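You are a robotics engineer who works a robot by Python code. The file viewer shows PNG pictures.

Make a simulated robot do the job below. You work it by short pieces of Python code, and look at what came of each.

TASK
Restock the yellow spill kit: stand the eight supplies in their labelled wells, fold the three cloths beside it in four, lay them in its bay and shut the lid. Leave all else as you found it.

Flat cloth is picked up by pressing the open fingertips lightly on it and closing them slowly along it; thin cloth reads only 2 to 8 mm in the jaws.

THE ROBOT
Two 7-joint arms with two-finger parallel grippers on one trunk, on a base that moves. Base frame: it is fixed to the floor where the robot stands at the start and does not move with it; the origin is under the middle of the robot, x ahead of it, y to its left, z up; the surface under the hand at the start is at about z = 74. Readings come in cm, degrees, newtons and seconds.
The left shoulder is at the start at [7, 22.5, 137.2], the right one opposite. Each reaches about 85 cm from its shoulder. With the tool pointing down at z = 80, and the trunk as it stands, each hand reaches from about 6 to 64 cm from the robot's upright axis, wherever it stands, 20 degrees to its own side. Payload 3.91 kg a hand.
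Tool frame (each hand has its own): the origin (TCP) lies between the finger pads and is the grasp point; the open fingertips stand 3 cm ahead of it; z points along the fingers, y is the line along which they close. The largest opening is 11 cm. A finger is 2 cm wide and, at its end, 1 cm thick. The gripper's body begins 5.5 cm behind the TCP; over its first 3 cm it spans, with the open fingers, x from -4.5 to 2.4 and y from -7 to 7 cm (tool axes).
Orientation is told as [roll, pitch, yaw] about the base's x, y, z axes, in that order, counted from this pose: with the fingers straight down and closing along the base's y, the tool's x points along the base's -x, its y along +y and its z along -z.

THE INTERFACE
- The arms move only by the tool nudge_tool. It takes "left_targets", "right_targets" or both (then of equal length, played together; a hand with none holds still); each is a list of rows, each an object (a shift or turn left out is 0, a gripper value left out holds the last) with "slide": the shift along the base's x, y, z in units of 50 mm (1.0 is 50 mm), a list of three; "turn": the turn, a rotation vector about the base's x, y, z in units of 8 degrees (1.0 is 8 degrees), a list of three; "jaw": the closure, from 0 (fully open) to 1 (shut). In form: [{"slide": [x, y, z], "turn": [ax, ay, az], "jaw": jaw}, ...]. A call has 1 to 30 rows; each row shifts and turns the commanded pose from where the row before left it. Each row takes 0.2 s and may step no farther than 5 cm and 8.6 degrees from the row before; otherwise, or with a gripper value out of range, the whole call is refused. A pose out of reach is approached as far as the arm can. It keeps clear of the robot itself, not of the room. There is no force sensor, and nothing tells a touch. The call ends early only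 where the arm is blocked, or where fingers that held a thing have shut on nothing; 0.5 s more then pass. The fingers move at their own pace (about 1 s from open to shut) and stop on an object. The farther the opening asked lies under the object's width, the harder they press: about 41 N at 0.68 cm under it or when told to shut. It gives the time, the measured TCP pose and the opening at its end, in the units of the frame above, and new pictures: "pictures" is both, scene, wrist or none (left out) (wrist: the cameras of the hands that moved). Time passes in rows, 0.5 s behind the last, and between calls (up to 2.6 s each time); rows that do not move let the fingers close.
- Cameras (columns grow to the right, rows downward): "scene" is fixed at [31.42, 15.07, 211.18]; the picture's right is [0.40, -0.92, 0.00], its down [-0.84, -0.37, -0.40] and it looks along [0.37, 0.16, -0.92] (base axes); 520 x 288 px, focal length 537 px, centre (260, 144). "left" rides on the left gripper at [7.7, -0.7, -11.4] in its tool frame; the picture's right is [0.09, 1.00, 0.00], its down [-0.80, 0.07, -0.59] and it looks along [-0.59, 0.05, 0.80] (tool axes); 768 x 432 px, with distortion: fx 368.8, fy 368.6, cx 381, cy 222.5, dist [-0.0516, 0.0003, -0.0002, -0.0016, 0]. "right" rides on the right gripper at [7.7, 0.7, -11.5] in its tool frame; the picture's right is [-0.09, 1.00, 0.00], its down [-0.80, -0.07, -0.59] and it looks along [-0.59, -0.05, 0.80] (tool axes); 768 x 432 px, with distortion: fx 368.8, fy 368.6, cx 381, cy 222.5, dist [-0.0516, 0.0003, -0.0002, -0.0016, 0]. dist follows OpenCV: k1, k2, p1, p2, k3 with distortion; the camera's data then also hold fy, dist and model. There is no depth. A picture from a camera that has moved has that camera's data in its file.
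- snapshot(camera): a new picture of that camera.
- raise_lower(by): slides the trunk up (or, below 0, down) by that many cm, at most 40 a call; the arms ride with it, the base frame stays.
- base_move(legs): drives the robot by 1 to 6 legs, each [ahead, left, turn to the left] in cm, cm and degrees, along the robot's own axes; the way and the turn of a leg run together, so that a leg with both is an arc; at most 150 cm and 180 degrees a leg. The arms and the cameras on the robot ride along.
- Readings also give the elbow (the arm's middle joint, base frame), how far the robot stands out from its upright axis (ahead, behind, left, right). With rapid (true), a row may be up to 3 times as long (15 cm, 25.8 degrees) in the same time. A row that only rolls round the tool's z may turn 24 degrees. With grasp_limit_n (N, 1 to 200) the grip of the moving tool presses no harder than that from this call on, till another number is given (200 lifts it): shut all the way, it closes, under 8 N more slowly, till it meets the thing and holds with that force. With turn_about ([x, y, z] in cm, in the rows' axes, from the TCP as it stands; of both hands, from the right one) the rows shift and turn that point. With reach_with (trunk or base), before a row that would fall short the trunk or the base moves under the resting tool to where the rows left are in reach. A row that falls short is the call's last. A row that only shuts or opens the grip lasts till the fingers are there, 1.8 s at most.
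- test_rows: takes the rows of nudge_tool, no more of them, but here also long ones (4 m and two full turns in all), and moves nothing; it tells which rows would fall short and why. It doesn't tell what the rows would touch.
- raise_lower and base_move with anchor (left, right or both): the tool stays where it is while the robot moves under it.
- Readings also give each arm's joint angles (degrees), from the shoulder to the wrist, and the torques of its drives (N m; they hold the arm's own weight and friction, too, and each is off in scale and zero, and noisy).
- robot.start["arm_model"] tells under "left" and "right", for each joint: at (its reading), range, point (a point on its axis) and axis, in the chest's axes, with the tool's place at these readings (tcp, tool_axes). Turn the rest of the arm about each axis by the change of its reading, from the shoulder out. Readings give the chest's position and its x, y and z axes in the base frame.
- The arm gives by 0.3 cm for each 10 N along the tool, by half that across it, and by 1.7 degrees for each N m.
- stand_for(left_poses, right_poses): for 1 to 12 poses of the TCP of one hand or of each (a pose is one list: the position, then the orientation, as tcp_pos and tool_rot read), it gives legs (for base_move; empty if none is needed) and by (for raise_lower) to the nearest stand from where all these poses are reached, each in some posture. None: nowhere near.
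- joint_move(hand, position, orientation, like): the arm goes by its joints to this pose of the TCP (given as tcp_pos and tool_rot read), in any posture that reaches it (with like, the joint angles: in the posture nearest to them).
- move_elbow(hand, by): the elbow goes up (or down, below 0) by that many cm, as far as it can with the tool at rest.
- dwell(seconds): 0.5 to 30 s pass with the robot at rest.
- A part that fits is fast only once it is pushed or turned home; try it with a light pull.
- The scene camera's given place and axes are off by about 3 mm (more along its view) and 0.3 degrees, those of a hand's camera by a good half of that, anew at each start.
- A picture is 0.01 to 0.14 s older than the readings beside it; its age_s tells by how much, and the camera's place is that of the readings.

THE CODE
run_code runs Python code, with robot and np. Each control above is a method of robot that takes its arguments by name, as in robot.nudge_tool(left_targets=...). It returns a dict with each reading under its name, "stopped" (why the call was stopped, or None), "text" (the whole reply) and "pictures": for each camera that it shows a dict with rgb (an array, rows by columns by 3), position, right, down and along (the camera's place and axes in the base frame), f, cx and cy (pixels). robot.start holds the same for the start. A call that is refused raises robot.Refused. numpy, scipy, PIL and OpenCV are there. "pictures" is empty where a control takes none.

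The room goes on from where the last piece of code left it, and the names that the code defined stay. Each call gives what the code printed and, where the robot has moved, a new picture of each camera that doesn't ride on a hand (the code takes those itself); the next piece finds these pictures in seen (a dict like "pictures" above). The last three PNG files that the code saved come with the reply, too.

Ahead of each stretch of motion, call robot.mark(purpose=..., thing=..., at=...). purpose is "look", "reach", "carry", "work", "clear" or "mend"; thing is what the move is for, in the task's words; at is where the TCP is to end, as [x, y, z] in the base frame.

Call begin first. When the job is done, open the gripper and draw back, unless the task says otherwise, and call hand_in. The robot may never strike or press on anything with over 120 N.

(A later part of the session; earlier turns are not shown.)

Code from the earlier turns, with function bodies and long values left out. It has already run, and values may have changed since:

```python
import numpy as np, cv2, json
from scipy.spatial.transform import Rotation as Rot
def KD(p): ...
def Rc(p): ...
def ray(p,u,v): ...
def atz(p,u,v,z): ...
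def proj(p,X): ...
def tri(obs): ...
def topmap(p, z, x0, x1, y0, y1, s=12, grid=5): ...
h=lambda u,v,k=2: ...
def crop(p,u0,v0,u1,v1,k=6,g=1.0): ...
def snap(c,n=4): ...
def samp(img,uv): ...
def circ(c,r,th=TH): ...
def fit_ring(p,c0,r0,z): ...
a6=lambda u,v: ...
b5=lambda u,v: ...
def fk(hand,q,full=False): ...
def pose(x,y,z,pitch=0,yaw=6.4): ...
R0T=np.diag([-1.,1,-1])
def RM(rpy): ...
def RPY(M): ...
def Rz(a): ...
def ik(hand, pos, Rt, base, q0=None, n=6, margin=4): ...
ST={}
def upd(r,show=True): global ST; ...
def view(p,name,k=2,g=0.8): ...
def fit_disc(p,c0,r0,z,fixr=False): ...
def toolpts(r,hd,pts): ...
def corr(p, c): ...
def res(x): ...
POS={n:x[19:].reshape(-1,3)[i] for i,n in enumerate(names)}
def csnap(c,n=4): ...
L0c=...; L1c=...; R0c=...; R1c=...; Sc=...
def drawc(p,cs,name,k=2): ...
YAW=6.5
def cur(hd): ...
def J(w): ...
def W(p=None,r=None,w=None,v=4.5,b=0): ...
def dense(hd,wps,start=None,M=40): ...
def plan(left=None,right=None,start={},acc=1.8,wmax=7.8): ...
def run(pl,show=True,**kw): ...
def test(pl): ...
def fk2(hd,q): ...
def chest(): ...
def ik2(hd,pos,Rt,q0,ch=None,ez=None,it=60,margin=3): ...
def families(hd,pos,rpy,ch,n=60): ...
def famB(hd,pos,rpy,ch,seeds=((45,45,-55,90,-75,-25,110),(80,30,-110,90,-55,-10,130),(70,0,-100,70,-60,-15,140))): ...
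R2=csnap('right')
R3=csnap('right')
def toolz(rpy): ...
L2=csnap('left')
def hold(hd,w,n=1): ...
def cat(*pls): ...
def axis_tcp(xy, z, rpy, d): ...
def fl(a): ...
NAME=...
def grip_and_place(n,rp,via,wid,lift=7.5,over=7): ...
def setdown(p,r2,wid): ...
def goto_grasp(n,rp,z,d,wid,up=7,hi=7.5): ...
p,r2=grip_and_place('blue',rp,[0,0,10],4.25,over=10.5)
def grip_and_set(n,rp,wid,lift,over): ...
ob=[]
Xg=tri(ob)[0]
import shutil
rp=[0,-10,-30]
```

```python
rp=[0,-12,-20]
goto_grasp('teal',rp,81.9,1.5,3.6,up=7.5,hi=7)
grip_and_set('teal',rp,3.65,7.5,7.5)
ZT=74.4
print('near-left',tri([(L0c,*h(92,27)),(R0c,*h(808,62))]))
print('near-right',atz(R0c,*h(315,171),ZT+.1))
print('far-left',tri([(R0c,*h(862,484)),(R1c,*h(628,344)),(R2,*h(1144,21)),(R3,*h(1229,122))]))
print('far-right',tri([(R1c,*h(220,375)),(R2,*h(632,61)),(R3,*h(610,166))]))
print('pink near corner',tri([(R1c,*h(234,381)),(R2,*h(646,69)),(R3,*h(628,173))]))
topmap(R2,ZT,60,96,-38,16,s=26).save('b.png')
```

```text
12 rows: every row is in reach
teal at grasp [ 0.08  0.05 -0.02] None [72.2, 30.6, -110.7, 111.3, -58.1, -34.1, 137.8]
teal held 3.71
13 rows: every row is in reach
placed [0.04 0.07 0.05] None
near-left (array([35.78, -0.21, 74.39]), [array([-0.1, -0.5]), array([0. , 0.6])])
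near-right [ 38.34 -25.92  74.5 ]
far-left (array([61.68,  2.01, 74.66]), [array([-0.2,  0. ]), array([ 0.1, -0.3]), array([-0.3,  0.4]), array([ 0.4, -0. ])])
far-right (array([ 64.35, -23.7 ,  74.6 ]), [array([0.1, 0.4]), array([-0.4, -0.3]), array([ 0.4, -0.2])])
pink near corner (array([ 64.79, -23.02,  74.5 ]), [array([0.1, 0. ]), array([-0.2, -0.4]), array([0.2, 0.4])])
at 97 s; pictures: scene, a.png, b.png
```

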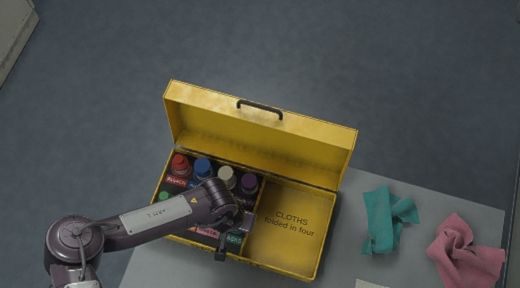

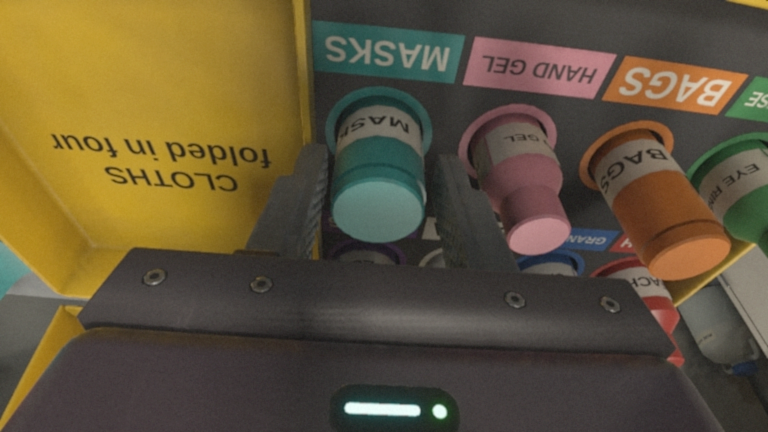

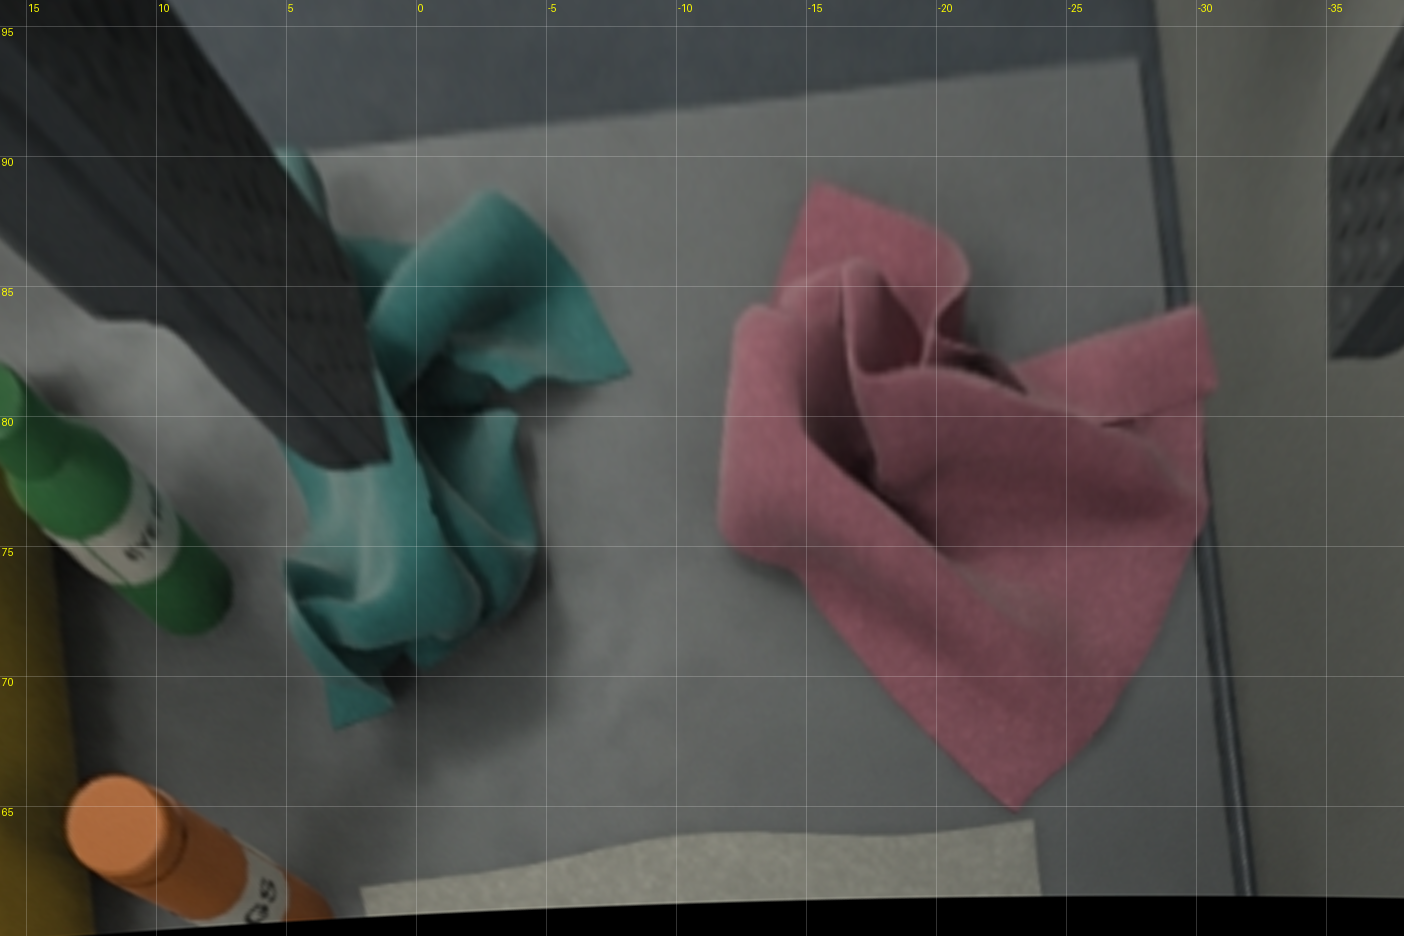

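```python
def Ry(a): return Rot.from_euler('y',a,degrees=True).as_matrix()
def Rx(a): return Rot.from_euler('x',a,degrees=True).as_matrix()
def OR(spin=0,fwd=0,left=0,yaw=YAW):
    # spin about the fingers, then lean the fingertips forward / to the left (table axes)
    return Rz(yaw)@Rx(left)@Ry(-fwd)@Rz(spin)@R0T
def tip(p,Rm): return np.array(p,float)-3*Rm[:,2]   # TCP for a fingertip place
NL,NR,FL,FR=[np.array(a) for a in([35.8,-.2],[38.3,-25.9],[61.7,2.0],[64.35,-23.7])]
print(ST['text'])
for bx,by in((11,-3),(7,-3),(7,-8)):
    d=np.array([10.97-bx,7.95-by,0])
    def T(xy,z,Rm): return tip([*xy,z],Rm)+d
    Lw=[W(cur('left')[0]+[0,0,8])];Rw=[W(cur('right')[0]+[0,0,.1])]
    for (ql,qr,z,f) in((FL-[2.5,1.5],FR-[2.5,-1.5],84,0),(FL-[2.5,1.5],FR-[2.5,-1.5],74.5,0),((FL+NL)/2-[0,1.5],(FR+NR)/2+[0,1.5],85,12),(NL+[2.5,-1.5],NR+[2.5,1.5],75.5,25),(NL+[-3,-1.5],NR+[-3,1.5],84,25)):
        Lw.append(W(T(ql,z,OR(-90,f)),OR(-90,f)));Rw.append(W(T(qr,z,OR(90,f)),OR(90,f)))
    print(bx,by);test(plan(left=Lw,right=Rw))
```

```text
time: 97.2
left_tcp_pos: [61.53, 35.06, 82.23]
left_tool_rot: [0.0, -11.9, 6.7]
left_opening: 4.59
left_joint angles: [76.1, 40.9, -105.7, 85.2, -55.4, -16.8, 132.5]
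left_joint torques: [15.46, 1.24, 5.61, 0.0, 0.09, -0.07, -0.16]
left_elbow: [36.5, 51.8, 120.8]
right_tcp_pos: [57.99, -18.04, 93.97]
right_tool_rot: [0.0, -15.0, 6.4]
right_opening: 11.02
right_joint angles: [89.7, 74.1, -104.7, 118.2, -65.1, -17.3, 130.5]
right_joint torques: [10.44, 0.51, 7.59, 0.63, 0.46, -0.04, 0.1]
right_elbow: [33.4, -40.6, 126.5]
left joints allow a turn about the tool's z of: [320.0, -50.0]
trunk travel left (down, up): [-76.6, 17.4]
robot x, y, heading: [10.96, 7.94, 6.1]
stands out: [56.0, 26.0, 48.0, 58.0]
chest position: [11.49, 8.04, 127.07]
chest axes: [[0.9942, 0.1077, -0.0039], [-0.1077, 0.9942, 0.0006], [0.004, -0.0002, 1.0]]
11 -3
27 rows: left hand would fall short: row 25, 26, 27 (row 25: the arm would meet the robot's body; short by 2.9 cm and 0.0 degrees; the last pose is in reach with the trunk moved by 5.0 cm; with reach_with the robot looks for a place from which the rows are in reach)
right hand would fall short: row 27 (row 27: joint 4 at its end (1 is at the shoulder); short by 0.9 cm and 0.0 degrees; the last pose is in reach with the trunk moved by 5.0 cm; with reach_with the robot looks for a place from which the rows are in reach)
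7 -3
27 rows: left hand would fall short: row 26, 27 (row 26: the arm would meet the robot's body; short by 2.7 cm and 0.0 degrees; the last pose is in reach with the trunk moved by 5.0 cm; with reach_with the robot looks for a place from which the rows are in reach)
7 -8
27 rows: left hand would fall short: row 26, 27 (row 26: the arm would meet the robot's body; short by 1.4 cm and 0.0 degrees; another posture of the arm reaches the last pose; with reach_with the robot looks for a place from which the rows are in reach)
at 97 s; pictures: scene
```

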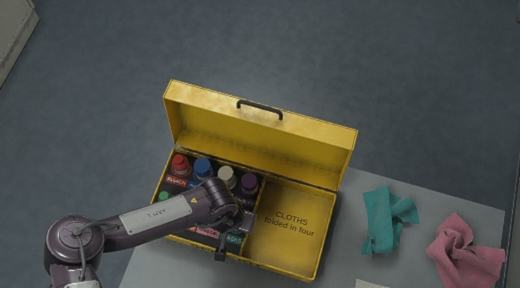

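```python
robot.mark(purpose='reach',thing='white cloth',at=[59,0.5,84])
p0=cur('left')[0]
run(plan(left=[W(p0+[-.3,0,6.5],b=3),W([57,27,90],[0,-8,-10])]),False)
upd(robot.base_move(legs=[[-5.5,-11.5,0]],anchor='right')); print(ST['robot x, y, heading'])
ex=np.array([np.cos(np.radians(5.5)),np.sin(np.radians(5.5))]);ey=np.array([-ex[1],ex[0]])
OPEN=3.6
# outer fingertip (1 cm thick) rests on the last centimetre of cloth
gl=FL-ey*1.6-ex*(OPEN/2+.9); gr=FR+ey*1.6-ex*(OPEN/2+1.25)
RL,RR=OR(-90,0,0,5.5),OR(90,0,0,5.5)
pl=plan(left=[W(tip([*gl,79],RL),RL,OPEN)],right=[W(tip([*gr,79],RR),RR,OPEN)]); t=test(pl)
pl=plan(left=[W(tip([*gl,84],RL)+[0,3,0],OR(-75,0,0,5.5),OPEN,b=4),W(tip([*gl,78],RL),RL)],right=[W(tip([*gr,84],RR),OR(75,0,0,5.5),OPEN,b=4),W(tip([*gr,78],RR),RR)]); t=test(pl)
if 'every row' in t:
    run(pl); La,Ra=csnap('left'),csnap('right'); view(La,'a.png');view(Ra,'b.png')
```

```text
t 102.0 stopped None
  left [52.71, 14.9, 90.05] [0.0, -8.1, -10.1] open 4.59 q [84.5, 38.4, -103.3, 101.1, -68.5, -13.3, 134.9] elb [33.9, 38.8, 124.3]
  right [57.96, -18.13, 94.0] [0.0, -15.1, 6.4] open 11.02 q [88.9, 48.7, -102.6, 107.8, -69.1, -17.7, 146.8] elb [39.6, -44.4, 126.3]
[6.76, -3.85, 6.3]
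14 rows: every row is in reach
14 rows: every row is in reach
t 105.8 stopped None
  left [59.16, 0.12, 81.03] [-0.1, 0.2, -84.5] open 3.6 q [79.6, -5.0, -119.6, 52.5, -60.7, 8.1, 61.7] elb [40.7, 18.0, 121.2]
  right [61.19, -22.32, 80.97] [-0.1, -0.2, 95.3] open 3.57 q [83.5, 34.6, -120.2, 75.9, -55.4, 2.4, 44.4] elb [43.1, -38.4, 123.7]
at 106 s; pictures: scene, a.png, b.png
```

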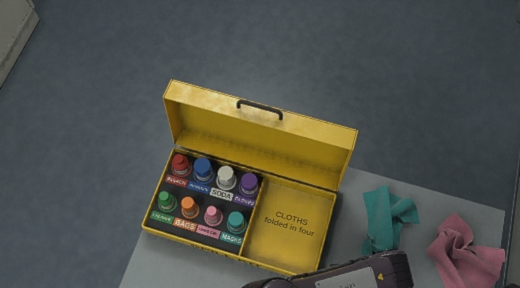

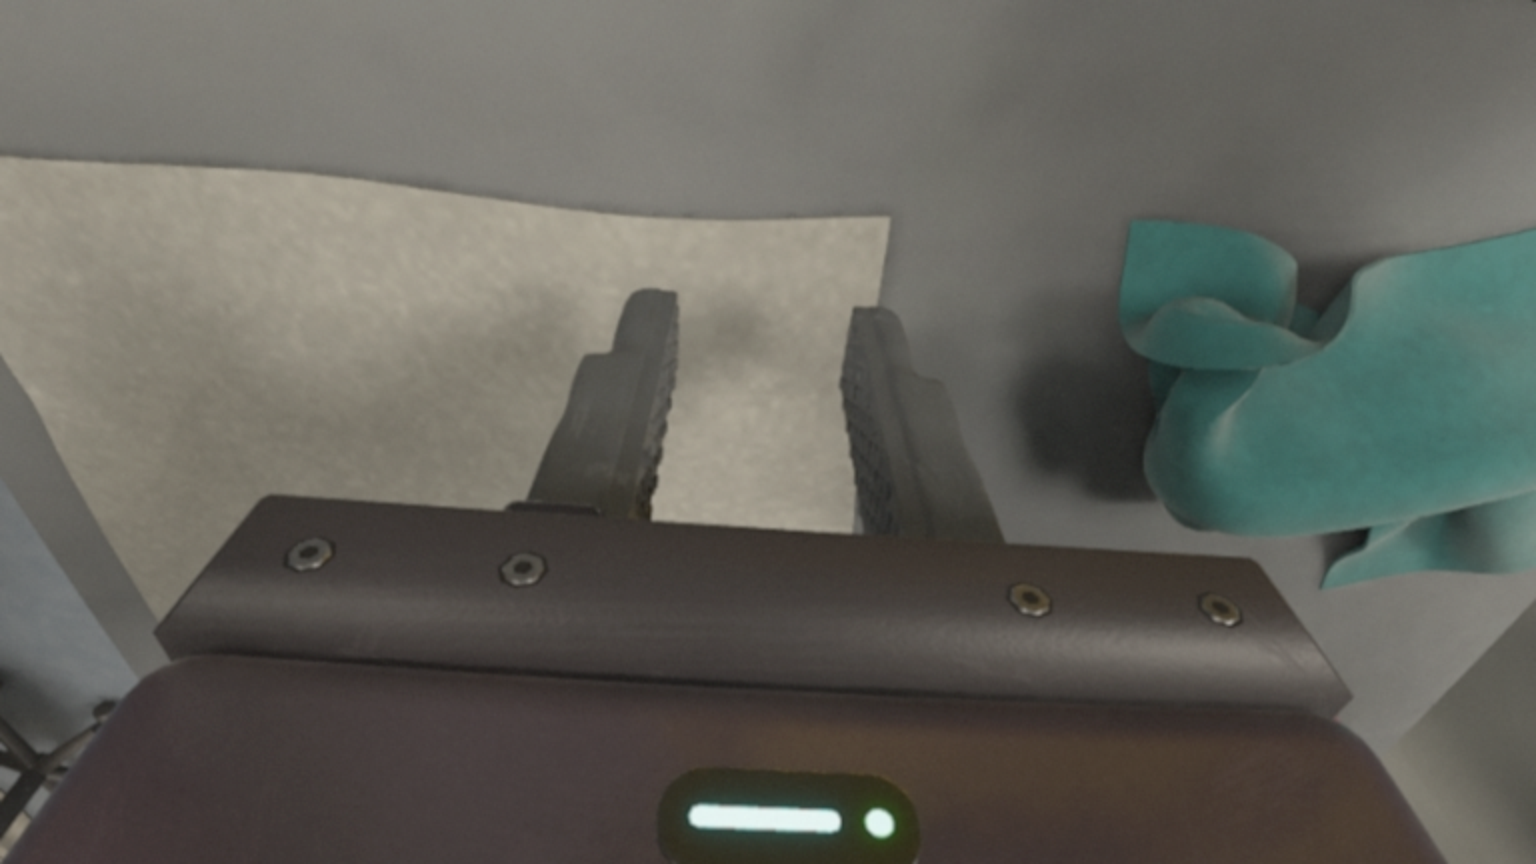

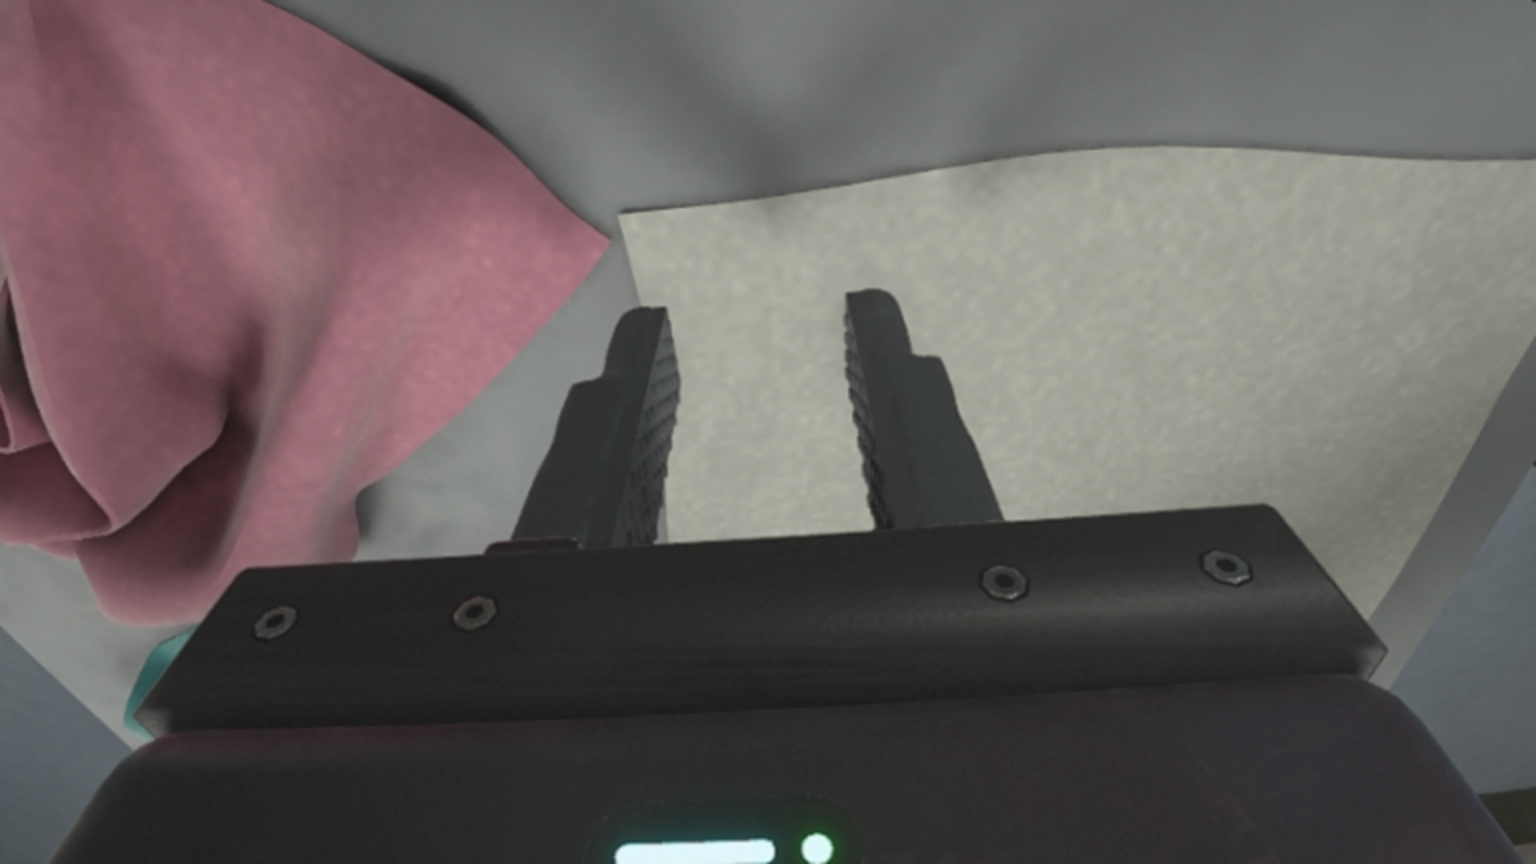

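```python
print('chair hub',atz(La,*h(38,772),10),'caster',atz(La,*h(105,712),4))
print('FL',tri([(La,*h(890,217)),(R0c,*h(862,484)),(R1c,*h(628,344)),(R2,*h(1144,21)),(R3,*h(1229,122))]))
print('FR',tri([(Ra,*h(619,213)),(R1c,*h(220,375)),(R2,*h(632,61)),(R3,*h(610,166))]))
tq0={hd:np.array(ST[hd+'_joint torques']) for hd in('left','right')}
robot.mark(purpose='work',thing='white cloth',at=fl([*gl,77.2]))
run(plan(left=[W(tip([*gl,74.25],RL),RL,v=1.5)],right=[W(tip([*gr,74.25],RR),RR,v=1.5)]))
for hd in tq0: print(np.array(ST[hd+'_joint torques'])-tq0[hd])
view(csnap('left'),'a.png');view(csnap('right'),'b.png')
```

```text
chair hub [ -78.14 -175.07   10.  ] caster [ -59.16 -154.88    4.  ]
FL (array([61.78,  2.08, 74.52]), [array([-2. ,  1.7]), array([ 0.2, -0.1]), array([ 0.9, -0.2]), array([-0.5,  0.8]), array([-0.1,  0.3])])
FR (array([ 64.5 , -23.81,  74.35]), [array([1. , 1.4]), array([0.9, 0.3]), array([-1.1,  0.1]), array([-0.3, -0.2])])
t 107.1 stopped None
  left [59.18, 0.14, 77.27] [-0.1, -0.2, -84.5] open 3.6 q [74.4, -7.9, -122.0, 44.5, -57.5, 8.8, 58.8] elb [39.9, 16.4, 118.6]
  right [61.11, -22.4, 77.29] [-0.1, 0.2, 95.8] open 3.57 q [78.8, 31.7, -120.9, 70.2, -52.1, 2.1, 42.5] elb [43.3, -37.0, 121.4]
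[-0.37 -1.2  -1.1   0.    0.03 -0.03 -0.13]
[ 0.09  0.37 -0.45 -0.41  0.09  0.14 -0.03]
at 107 s; pictures: scene, a.png, b.png
```

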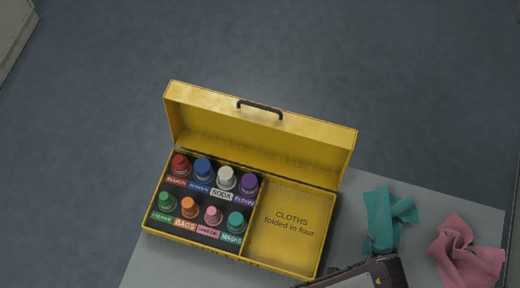

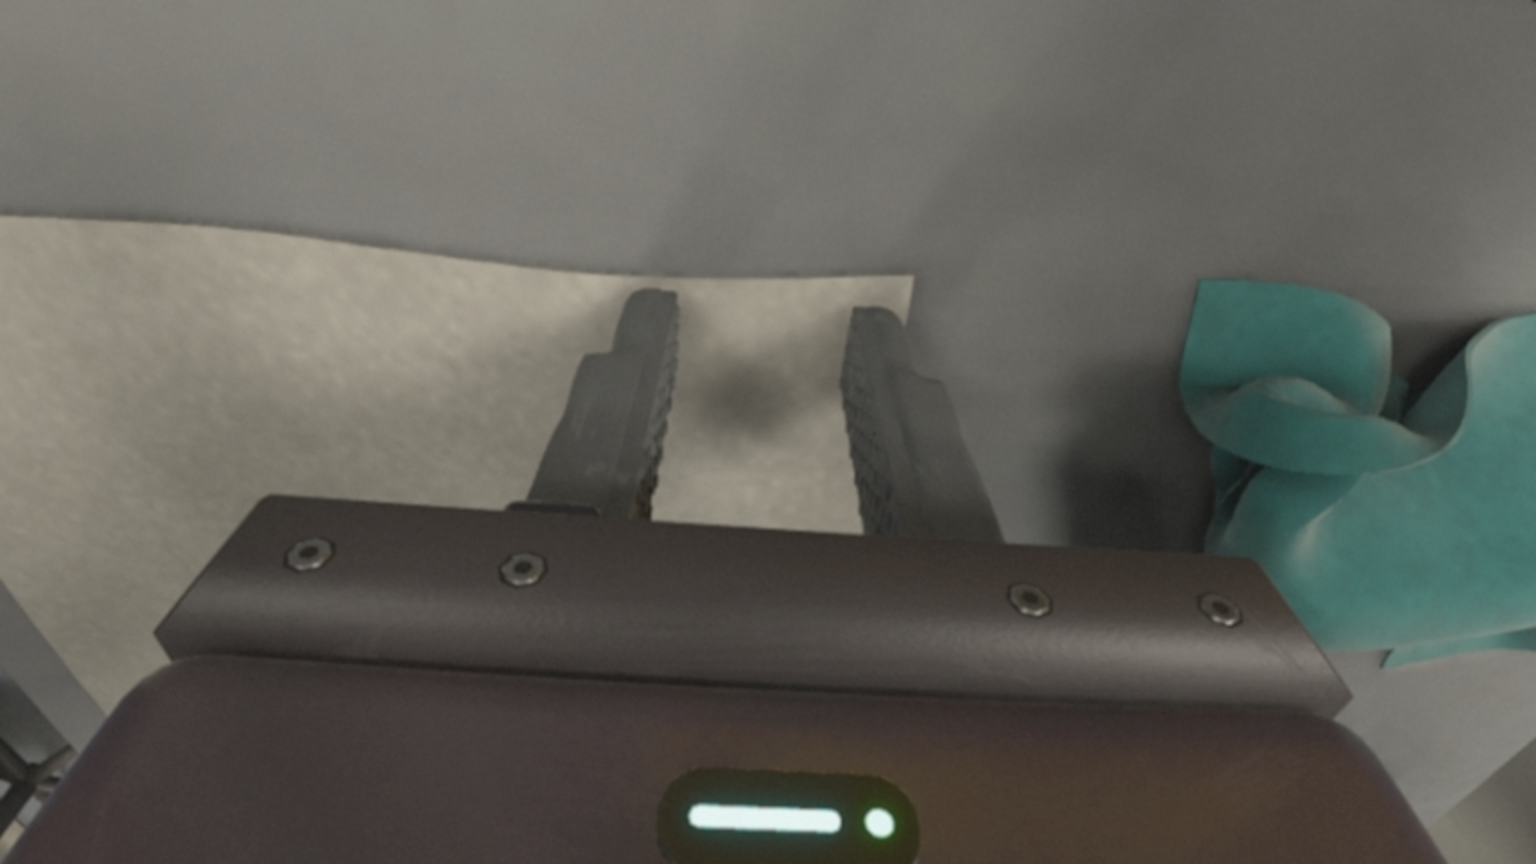

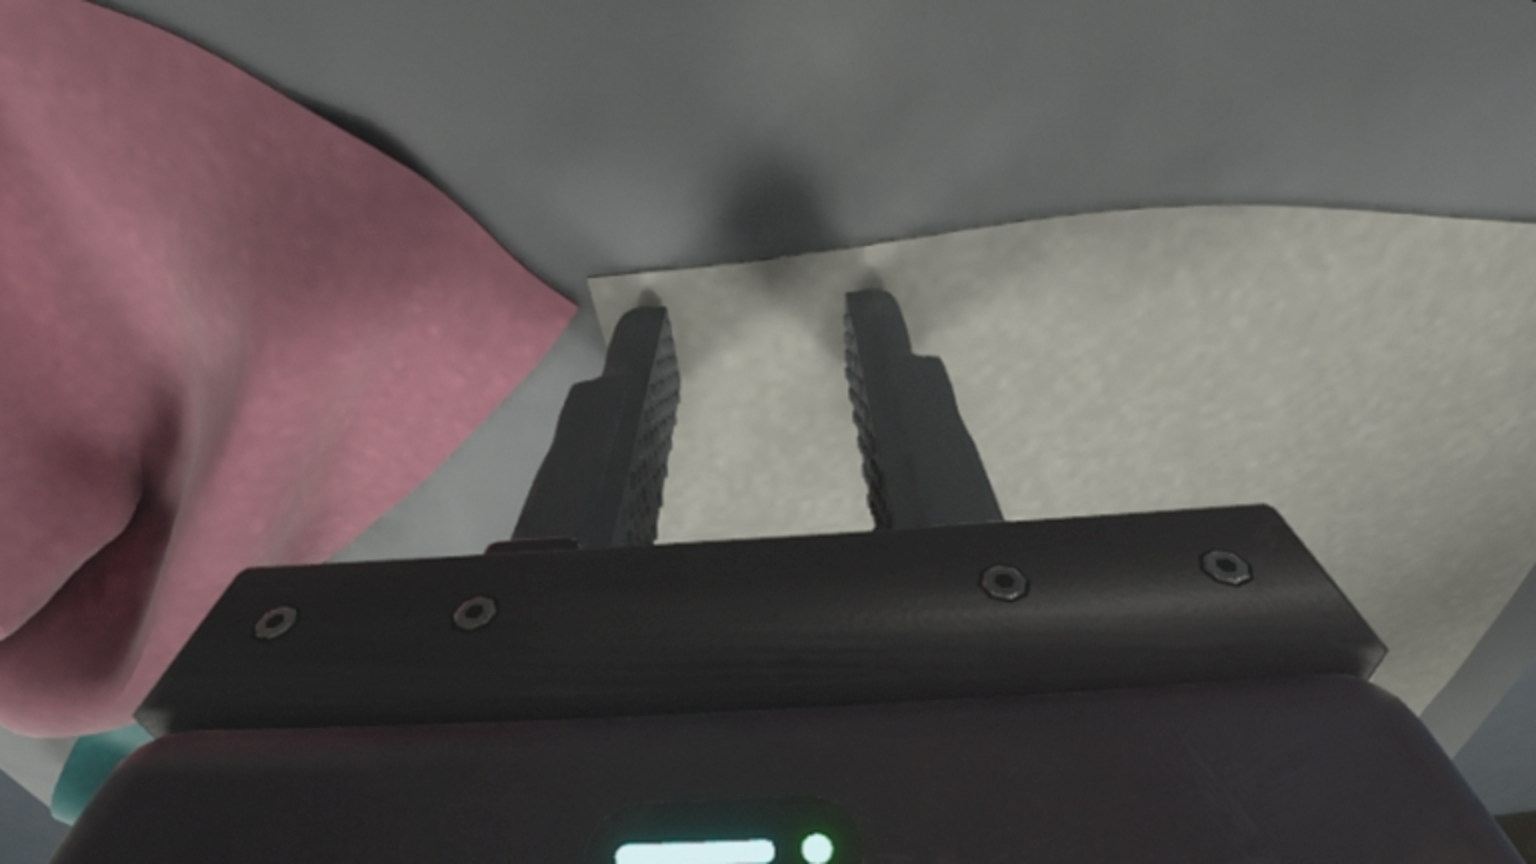

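```python
Lb,Rb=csnap('left'),csnap('right')
print(tri([(La,*h(890,217)),(Lb,*h(914,276))]),tri([(La,*h(1130,221)),(Lb,*h(1198,280))]))
print(tri([(Ra,*h(619,213)),(Rb,*h(588,277))]),tri([(Ra,*h(611,239)),(Rb,*h(579,305))]))
def tq(hd): return np.array(ST[hd+'_joint torques'])
def fz(hd,t0):
    a,b,pts,ax=fk2(hd,np.array(ST[hd+'_joint angles'])); Jv=np.cross(ax,a-pts)/100; Jw=(chest()[1]@Jv.T).T
    d=tq(hd)-t0; j=Jw[:,2]; return round(float(-j@d/(j@j)),1)
t0={hd:tq(hd) for hd in tq0}
run({'left_targets':[{'slide':[0,0,-.06]}],'right_targets':[{'slide':[0,0,-.06]}]})
print([fz(hd,t0[hd]) for hd in t0])
```

```text
(array([61.97,  2.04, 74.03]), [array([ 0.2, -0.1]), array([-0.2,  0.1])]) (array([68.15,  3.18, 74.07]), [array([ 0.1, -0.1]), array([-0.2,  0.1])])
(array([ 64.52, -23.94,  74.51]), [array([-0.3, -0.1]), array([0.3, 0.2])]) (array([ 64.85, -23.18,  74.24]), [array([-0.4, -0.2]), array([0.4, 0.2])])
t 107.5 stopped None
  left [59.23, 0.15, 77.19] [0.0, -0.2, -84.4] open 3.57 q [74.0, -8.3, -122.1, 43.5, -57.4, 9.1, 58.5] elb [39.8, 16.2, 118.5]
  right [61.08, -22.35, 77.17] [-0.2, 0.2, 95.8] open 3.57 q [78.5, 31.4, -120.8, 69.8, -51.9, 2.1, 42.4] elb [43.3, -36.9, 121.3]
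[4.1, 3.9]
at 108 s; pictures: scene
```

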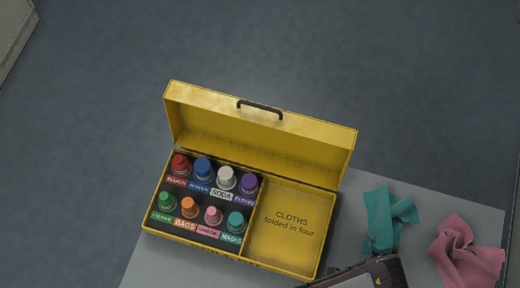

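```python
def closing(w0,n=5): return [{'jaw':J(w)} for w in np.linspace(w0,0,n+1)[1:]]
run({'left_targets':closing(3.6),'right_targets':closing(3.6)},grasp_limit_n=25)
view(csnap('left',2),'a.png');view(csnap('right',2),'b.png')
```

```text
t 124.3 stopped None
  left [59.22, 0.17, 77.18] [0.2, -0.2, -84.3] open 0.0 q [74.1, -8.1, -122.0, 43.9, -57.4, 8.7, 58.7] elb [39.8, 16.3, 118.5]
  right [61.16, -22.29, 77.17] [0.1, 0.1, 95.7] open 0.2 q [78.4, 31.2, -120.6, 69.3, -52.2, 2.5, 42.3] elb [43.3, -36.8, 121.3]
at 124 s; pictures: scene, a.png, b.png
```

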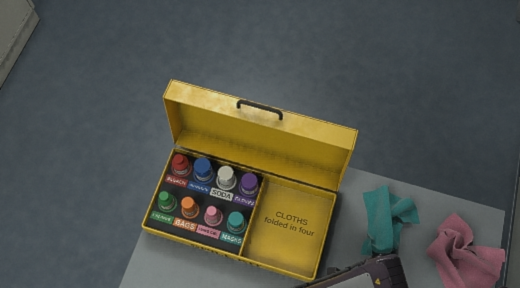

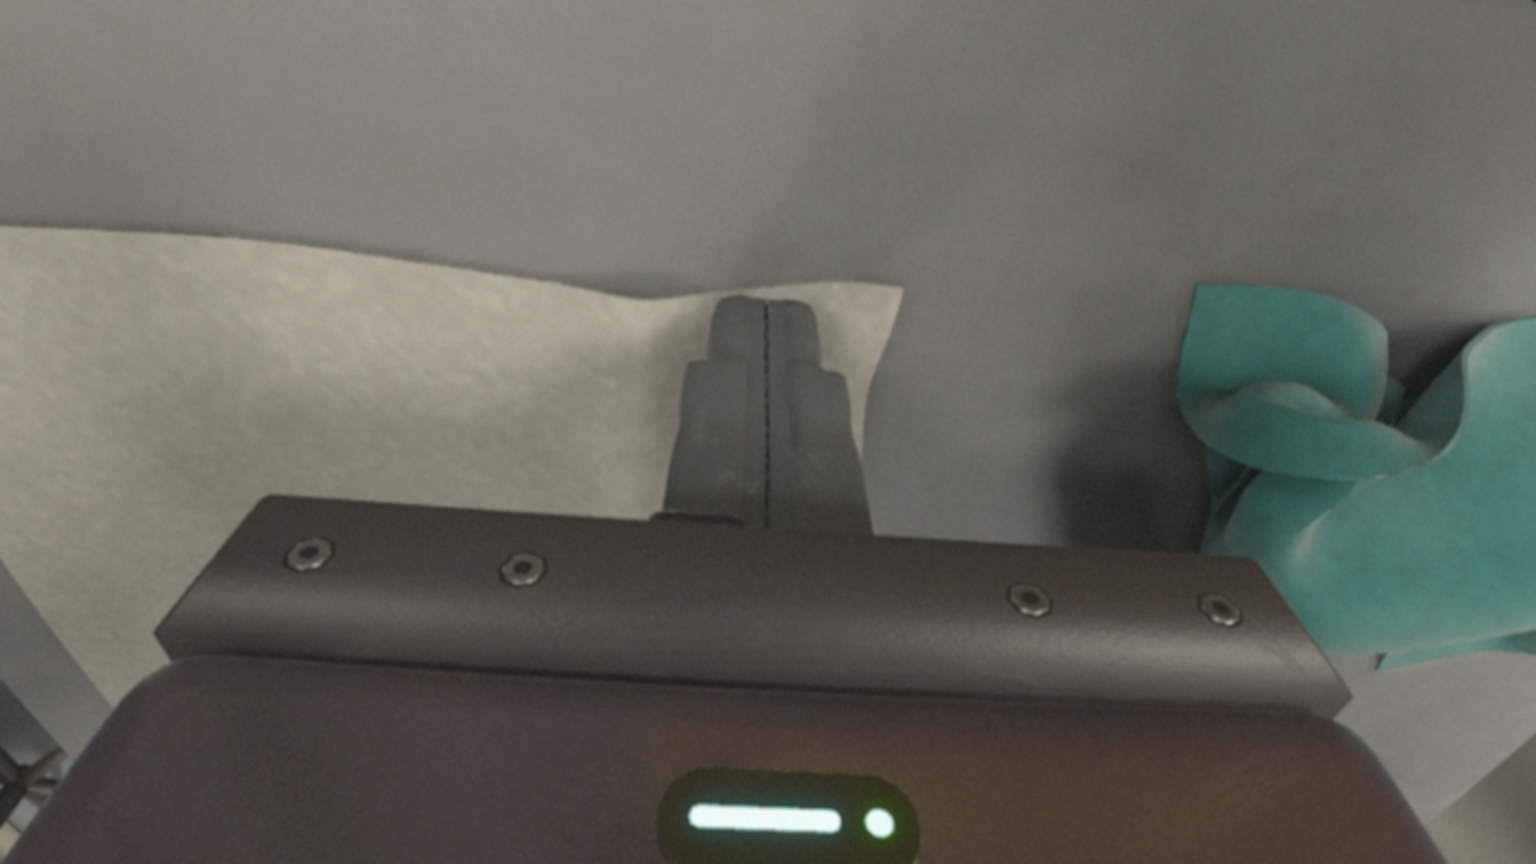

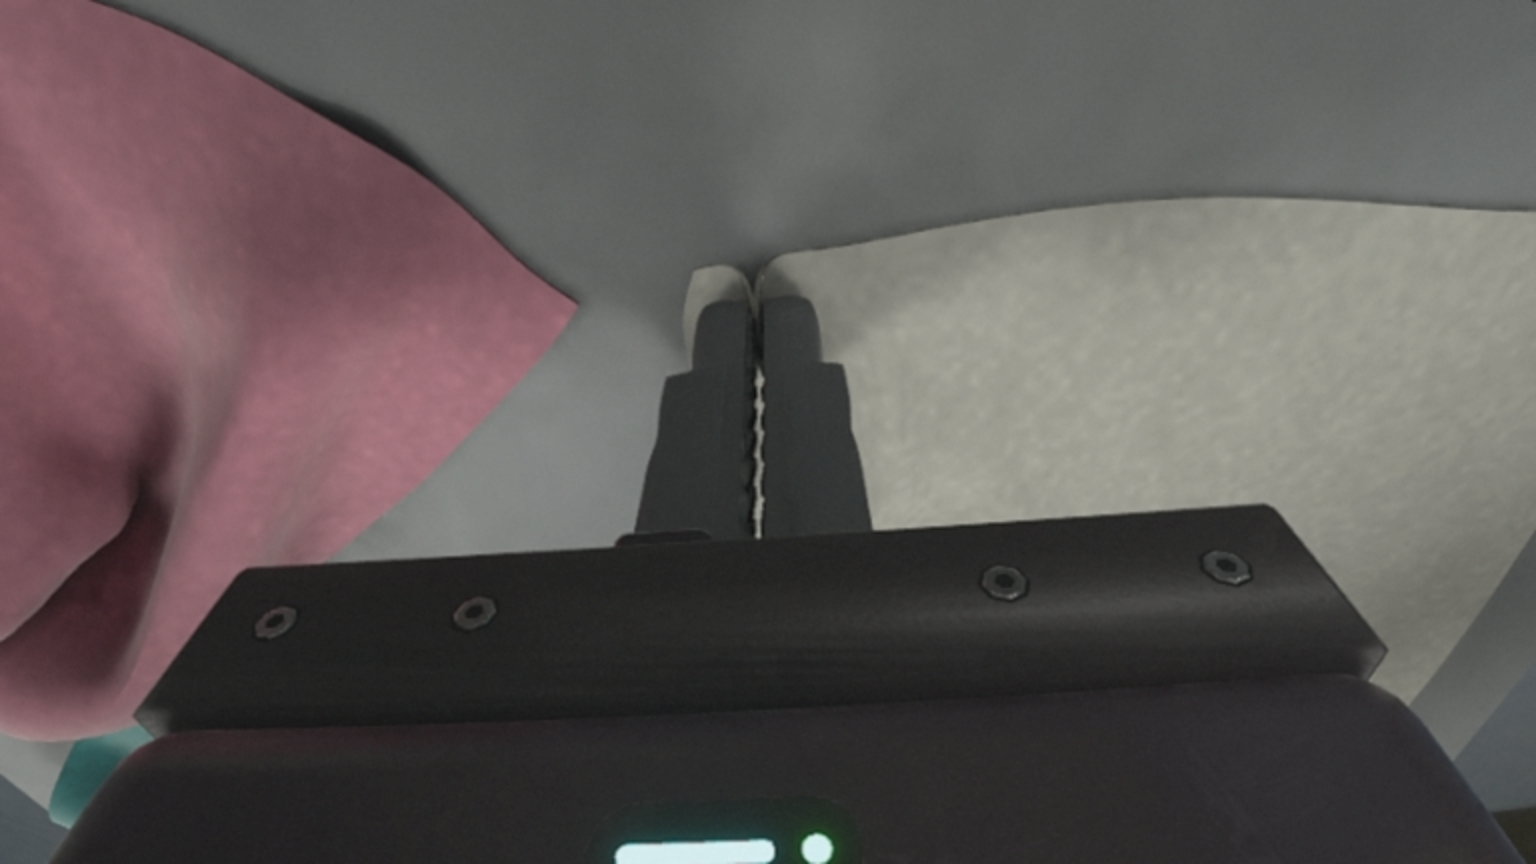

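```python
Lc=csnap('left',2); c1=atz(Lc,*h(902,288),74.15); print(c1, atz(Lc,*h(866,440),74.15), atz(Lc,*h(650,299),74.15))
def closing(w0,n=6,dz=-.004): return [{'slide':[0,0,dz],'jaw':J(w)} for w in np.linspace(w0,0,n+1)[1:]]+[{'slide':[0,0,-dz]} for i in range(2)]
OL=4.0
gl=c1[:2]-ey*2.0-ex*(OL/2+1.35)
robot.mark(purpose='mend',thing='white cloth',at=fl([*gl,77.1]))
p0=cur('left')[0]
run(cat(plan(left=[W(p0+[0,0,1.2],RL,v=1.5)]),plan(left=[W(tip([*gl,75.4],RL),RL,OL,v=.25)],start={'left':(p0+[0,0,1.2],RL)})),False)
t0['left']=tq('left')
run(plan(left=[W(tip([*gl,73.85],RL),RL,v=1)])); print(fz('left',t0['left']))
view(csnap('left',2),'a.png',1)
run({'left_targets':closing(OL)})
view(csnap('left',2),'b.png')
```

```text
[61.81  1.84 74.15] [62.13 -2.23 74.15] [56.52  0.57 74.15]
t 126.7 stopped None
  left [58.8, -0.56, 77.18] [0.0, 0.4, -84.4] open 3.98 q [73.6, -9.6, -121.8, 42.7, -58.5, 8.5, 58.8] elb [39.6, 15.5, 118.3]
  right [61.14, -22.32, 77.17] [0.1, 0.1, 95.7] open 0.2 q [78.3, 31.1, -120.6, 69.0, -52.2, 2.7, 42.1] elb [43.3, -36.7, 121.2]
8.1
t 134.4 stopped None
  left [58.89, -0.61, 77.17] [-0.1, -0.1, -84.4] open 0.27 q [73.5, -9.4, -121.5, 42.6, -58.1, 8.6, 58.4] elb [39.7, 15.6, 118.3]
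  right [61.14, -22.33, 77.17] [0.2, 0.0, 95.7] open 0.2 q [78.3, 31.1, -120.6, 68.9, -52.3, 2.8, 42.1] elb [43.3, -36.7, 121.2]
at 134 s; pictures: scene, a.png, b.png
```

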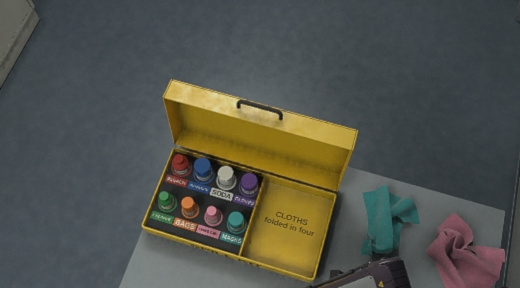

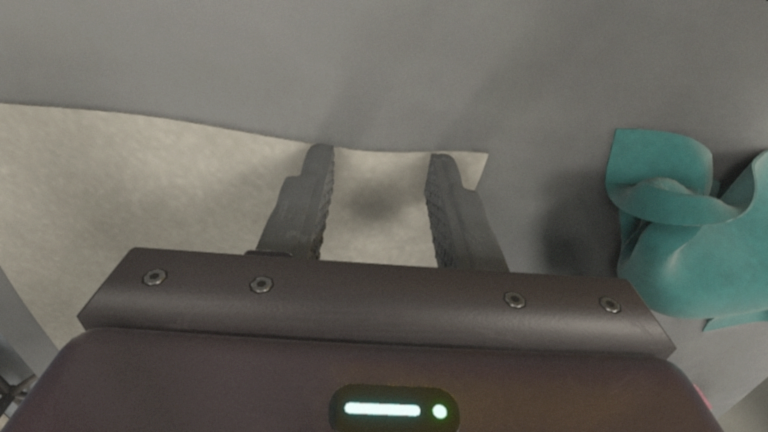

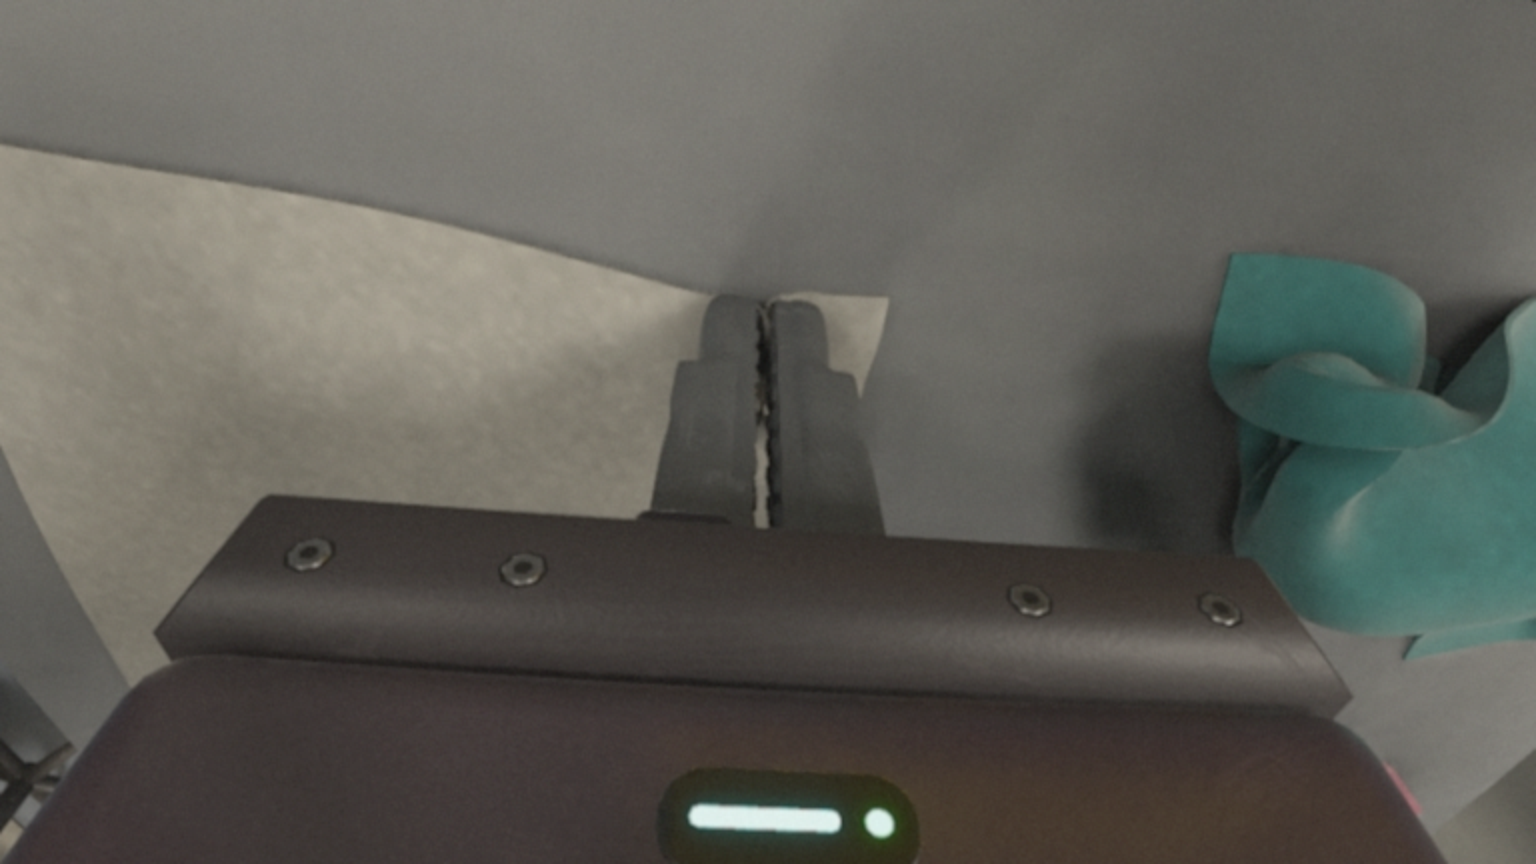

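```python
Ld,Rd=csnap('left',2),csnap('right',2)
print('near edge L',atz(Ld,*h(2,447),74.15),atz(Ld,*h(128,688),74.15),'left edge',atz(Ld,*h(2,146),74.15))
gl=cur('left')[0][:2]; gr=cur('right')[0][:2]
def arc(g,spin,pts,dirv=None,yaw=5.5,v=2.2,side=0):
    o=[]
    for s,z,f in pts:
        Rm=OR(spin,f,0,yaw); o.append(W(tip([*(g+(-ex if dirv is None else dirv)*s+ey*side),74.2+z],Rm),Rm,v=v,b=3))
    return o
A=[(2.2,4.2,6),(7.5,7.3,14),(12.5,5.2,22)]
robot.mark(purpose='work',thing='white cloth',at=fl([*(gl-ex*17),78]))
pl=plan(left=arc(gl,-90,A,side=.1),right=arc(gr,90,A,side=-.1)); t=test(pl)
if 'every row' in t:
    run(pl); Le,Re=csnap('left',2),csnap('right',2); view(Le,'a.png');view(Re,'b.png')
```

```text
near edge L [39.51 -7.46 74.15] [ 39.36 -18.26  74.15] left edge [42.83  0.91 74.15]
9 rows: every row is in reach
t 137.3 stopped None
  left [45.26, -1.7, 81.72] [21.7, 0.0, -84.4] open 0.27 q [79.9, 3.0, -121.3, 98.3, -61.3, -36.2, 94.3] elb [40.5, 22.2, 121.2]
  right [47.58, -23.82, 82.05] [-22.1, 0.2, 95.6] open 0.2 q [77.8, 62.7, -124.1, 119.4, -32.5, -41.5, 39.4] elb [33.5, -49.7, 123.2]
at 137 s; pictures: scene, a.png, b.png
```

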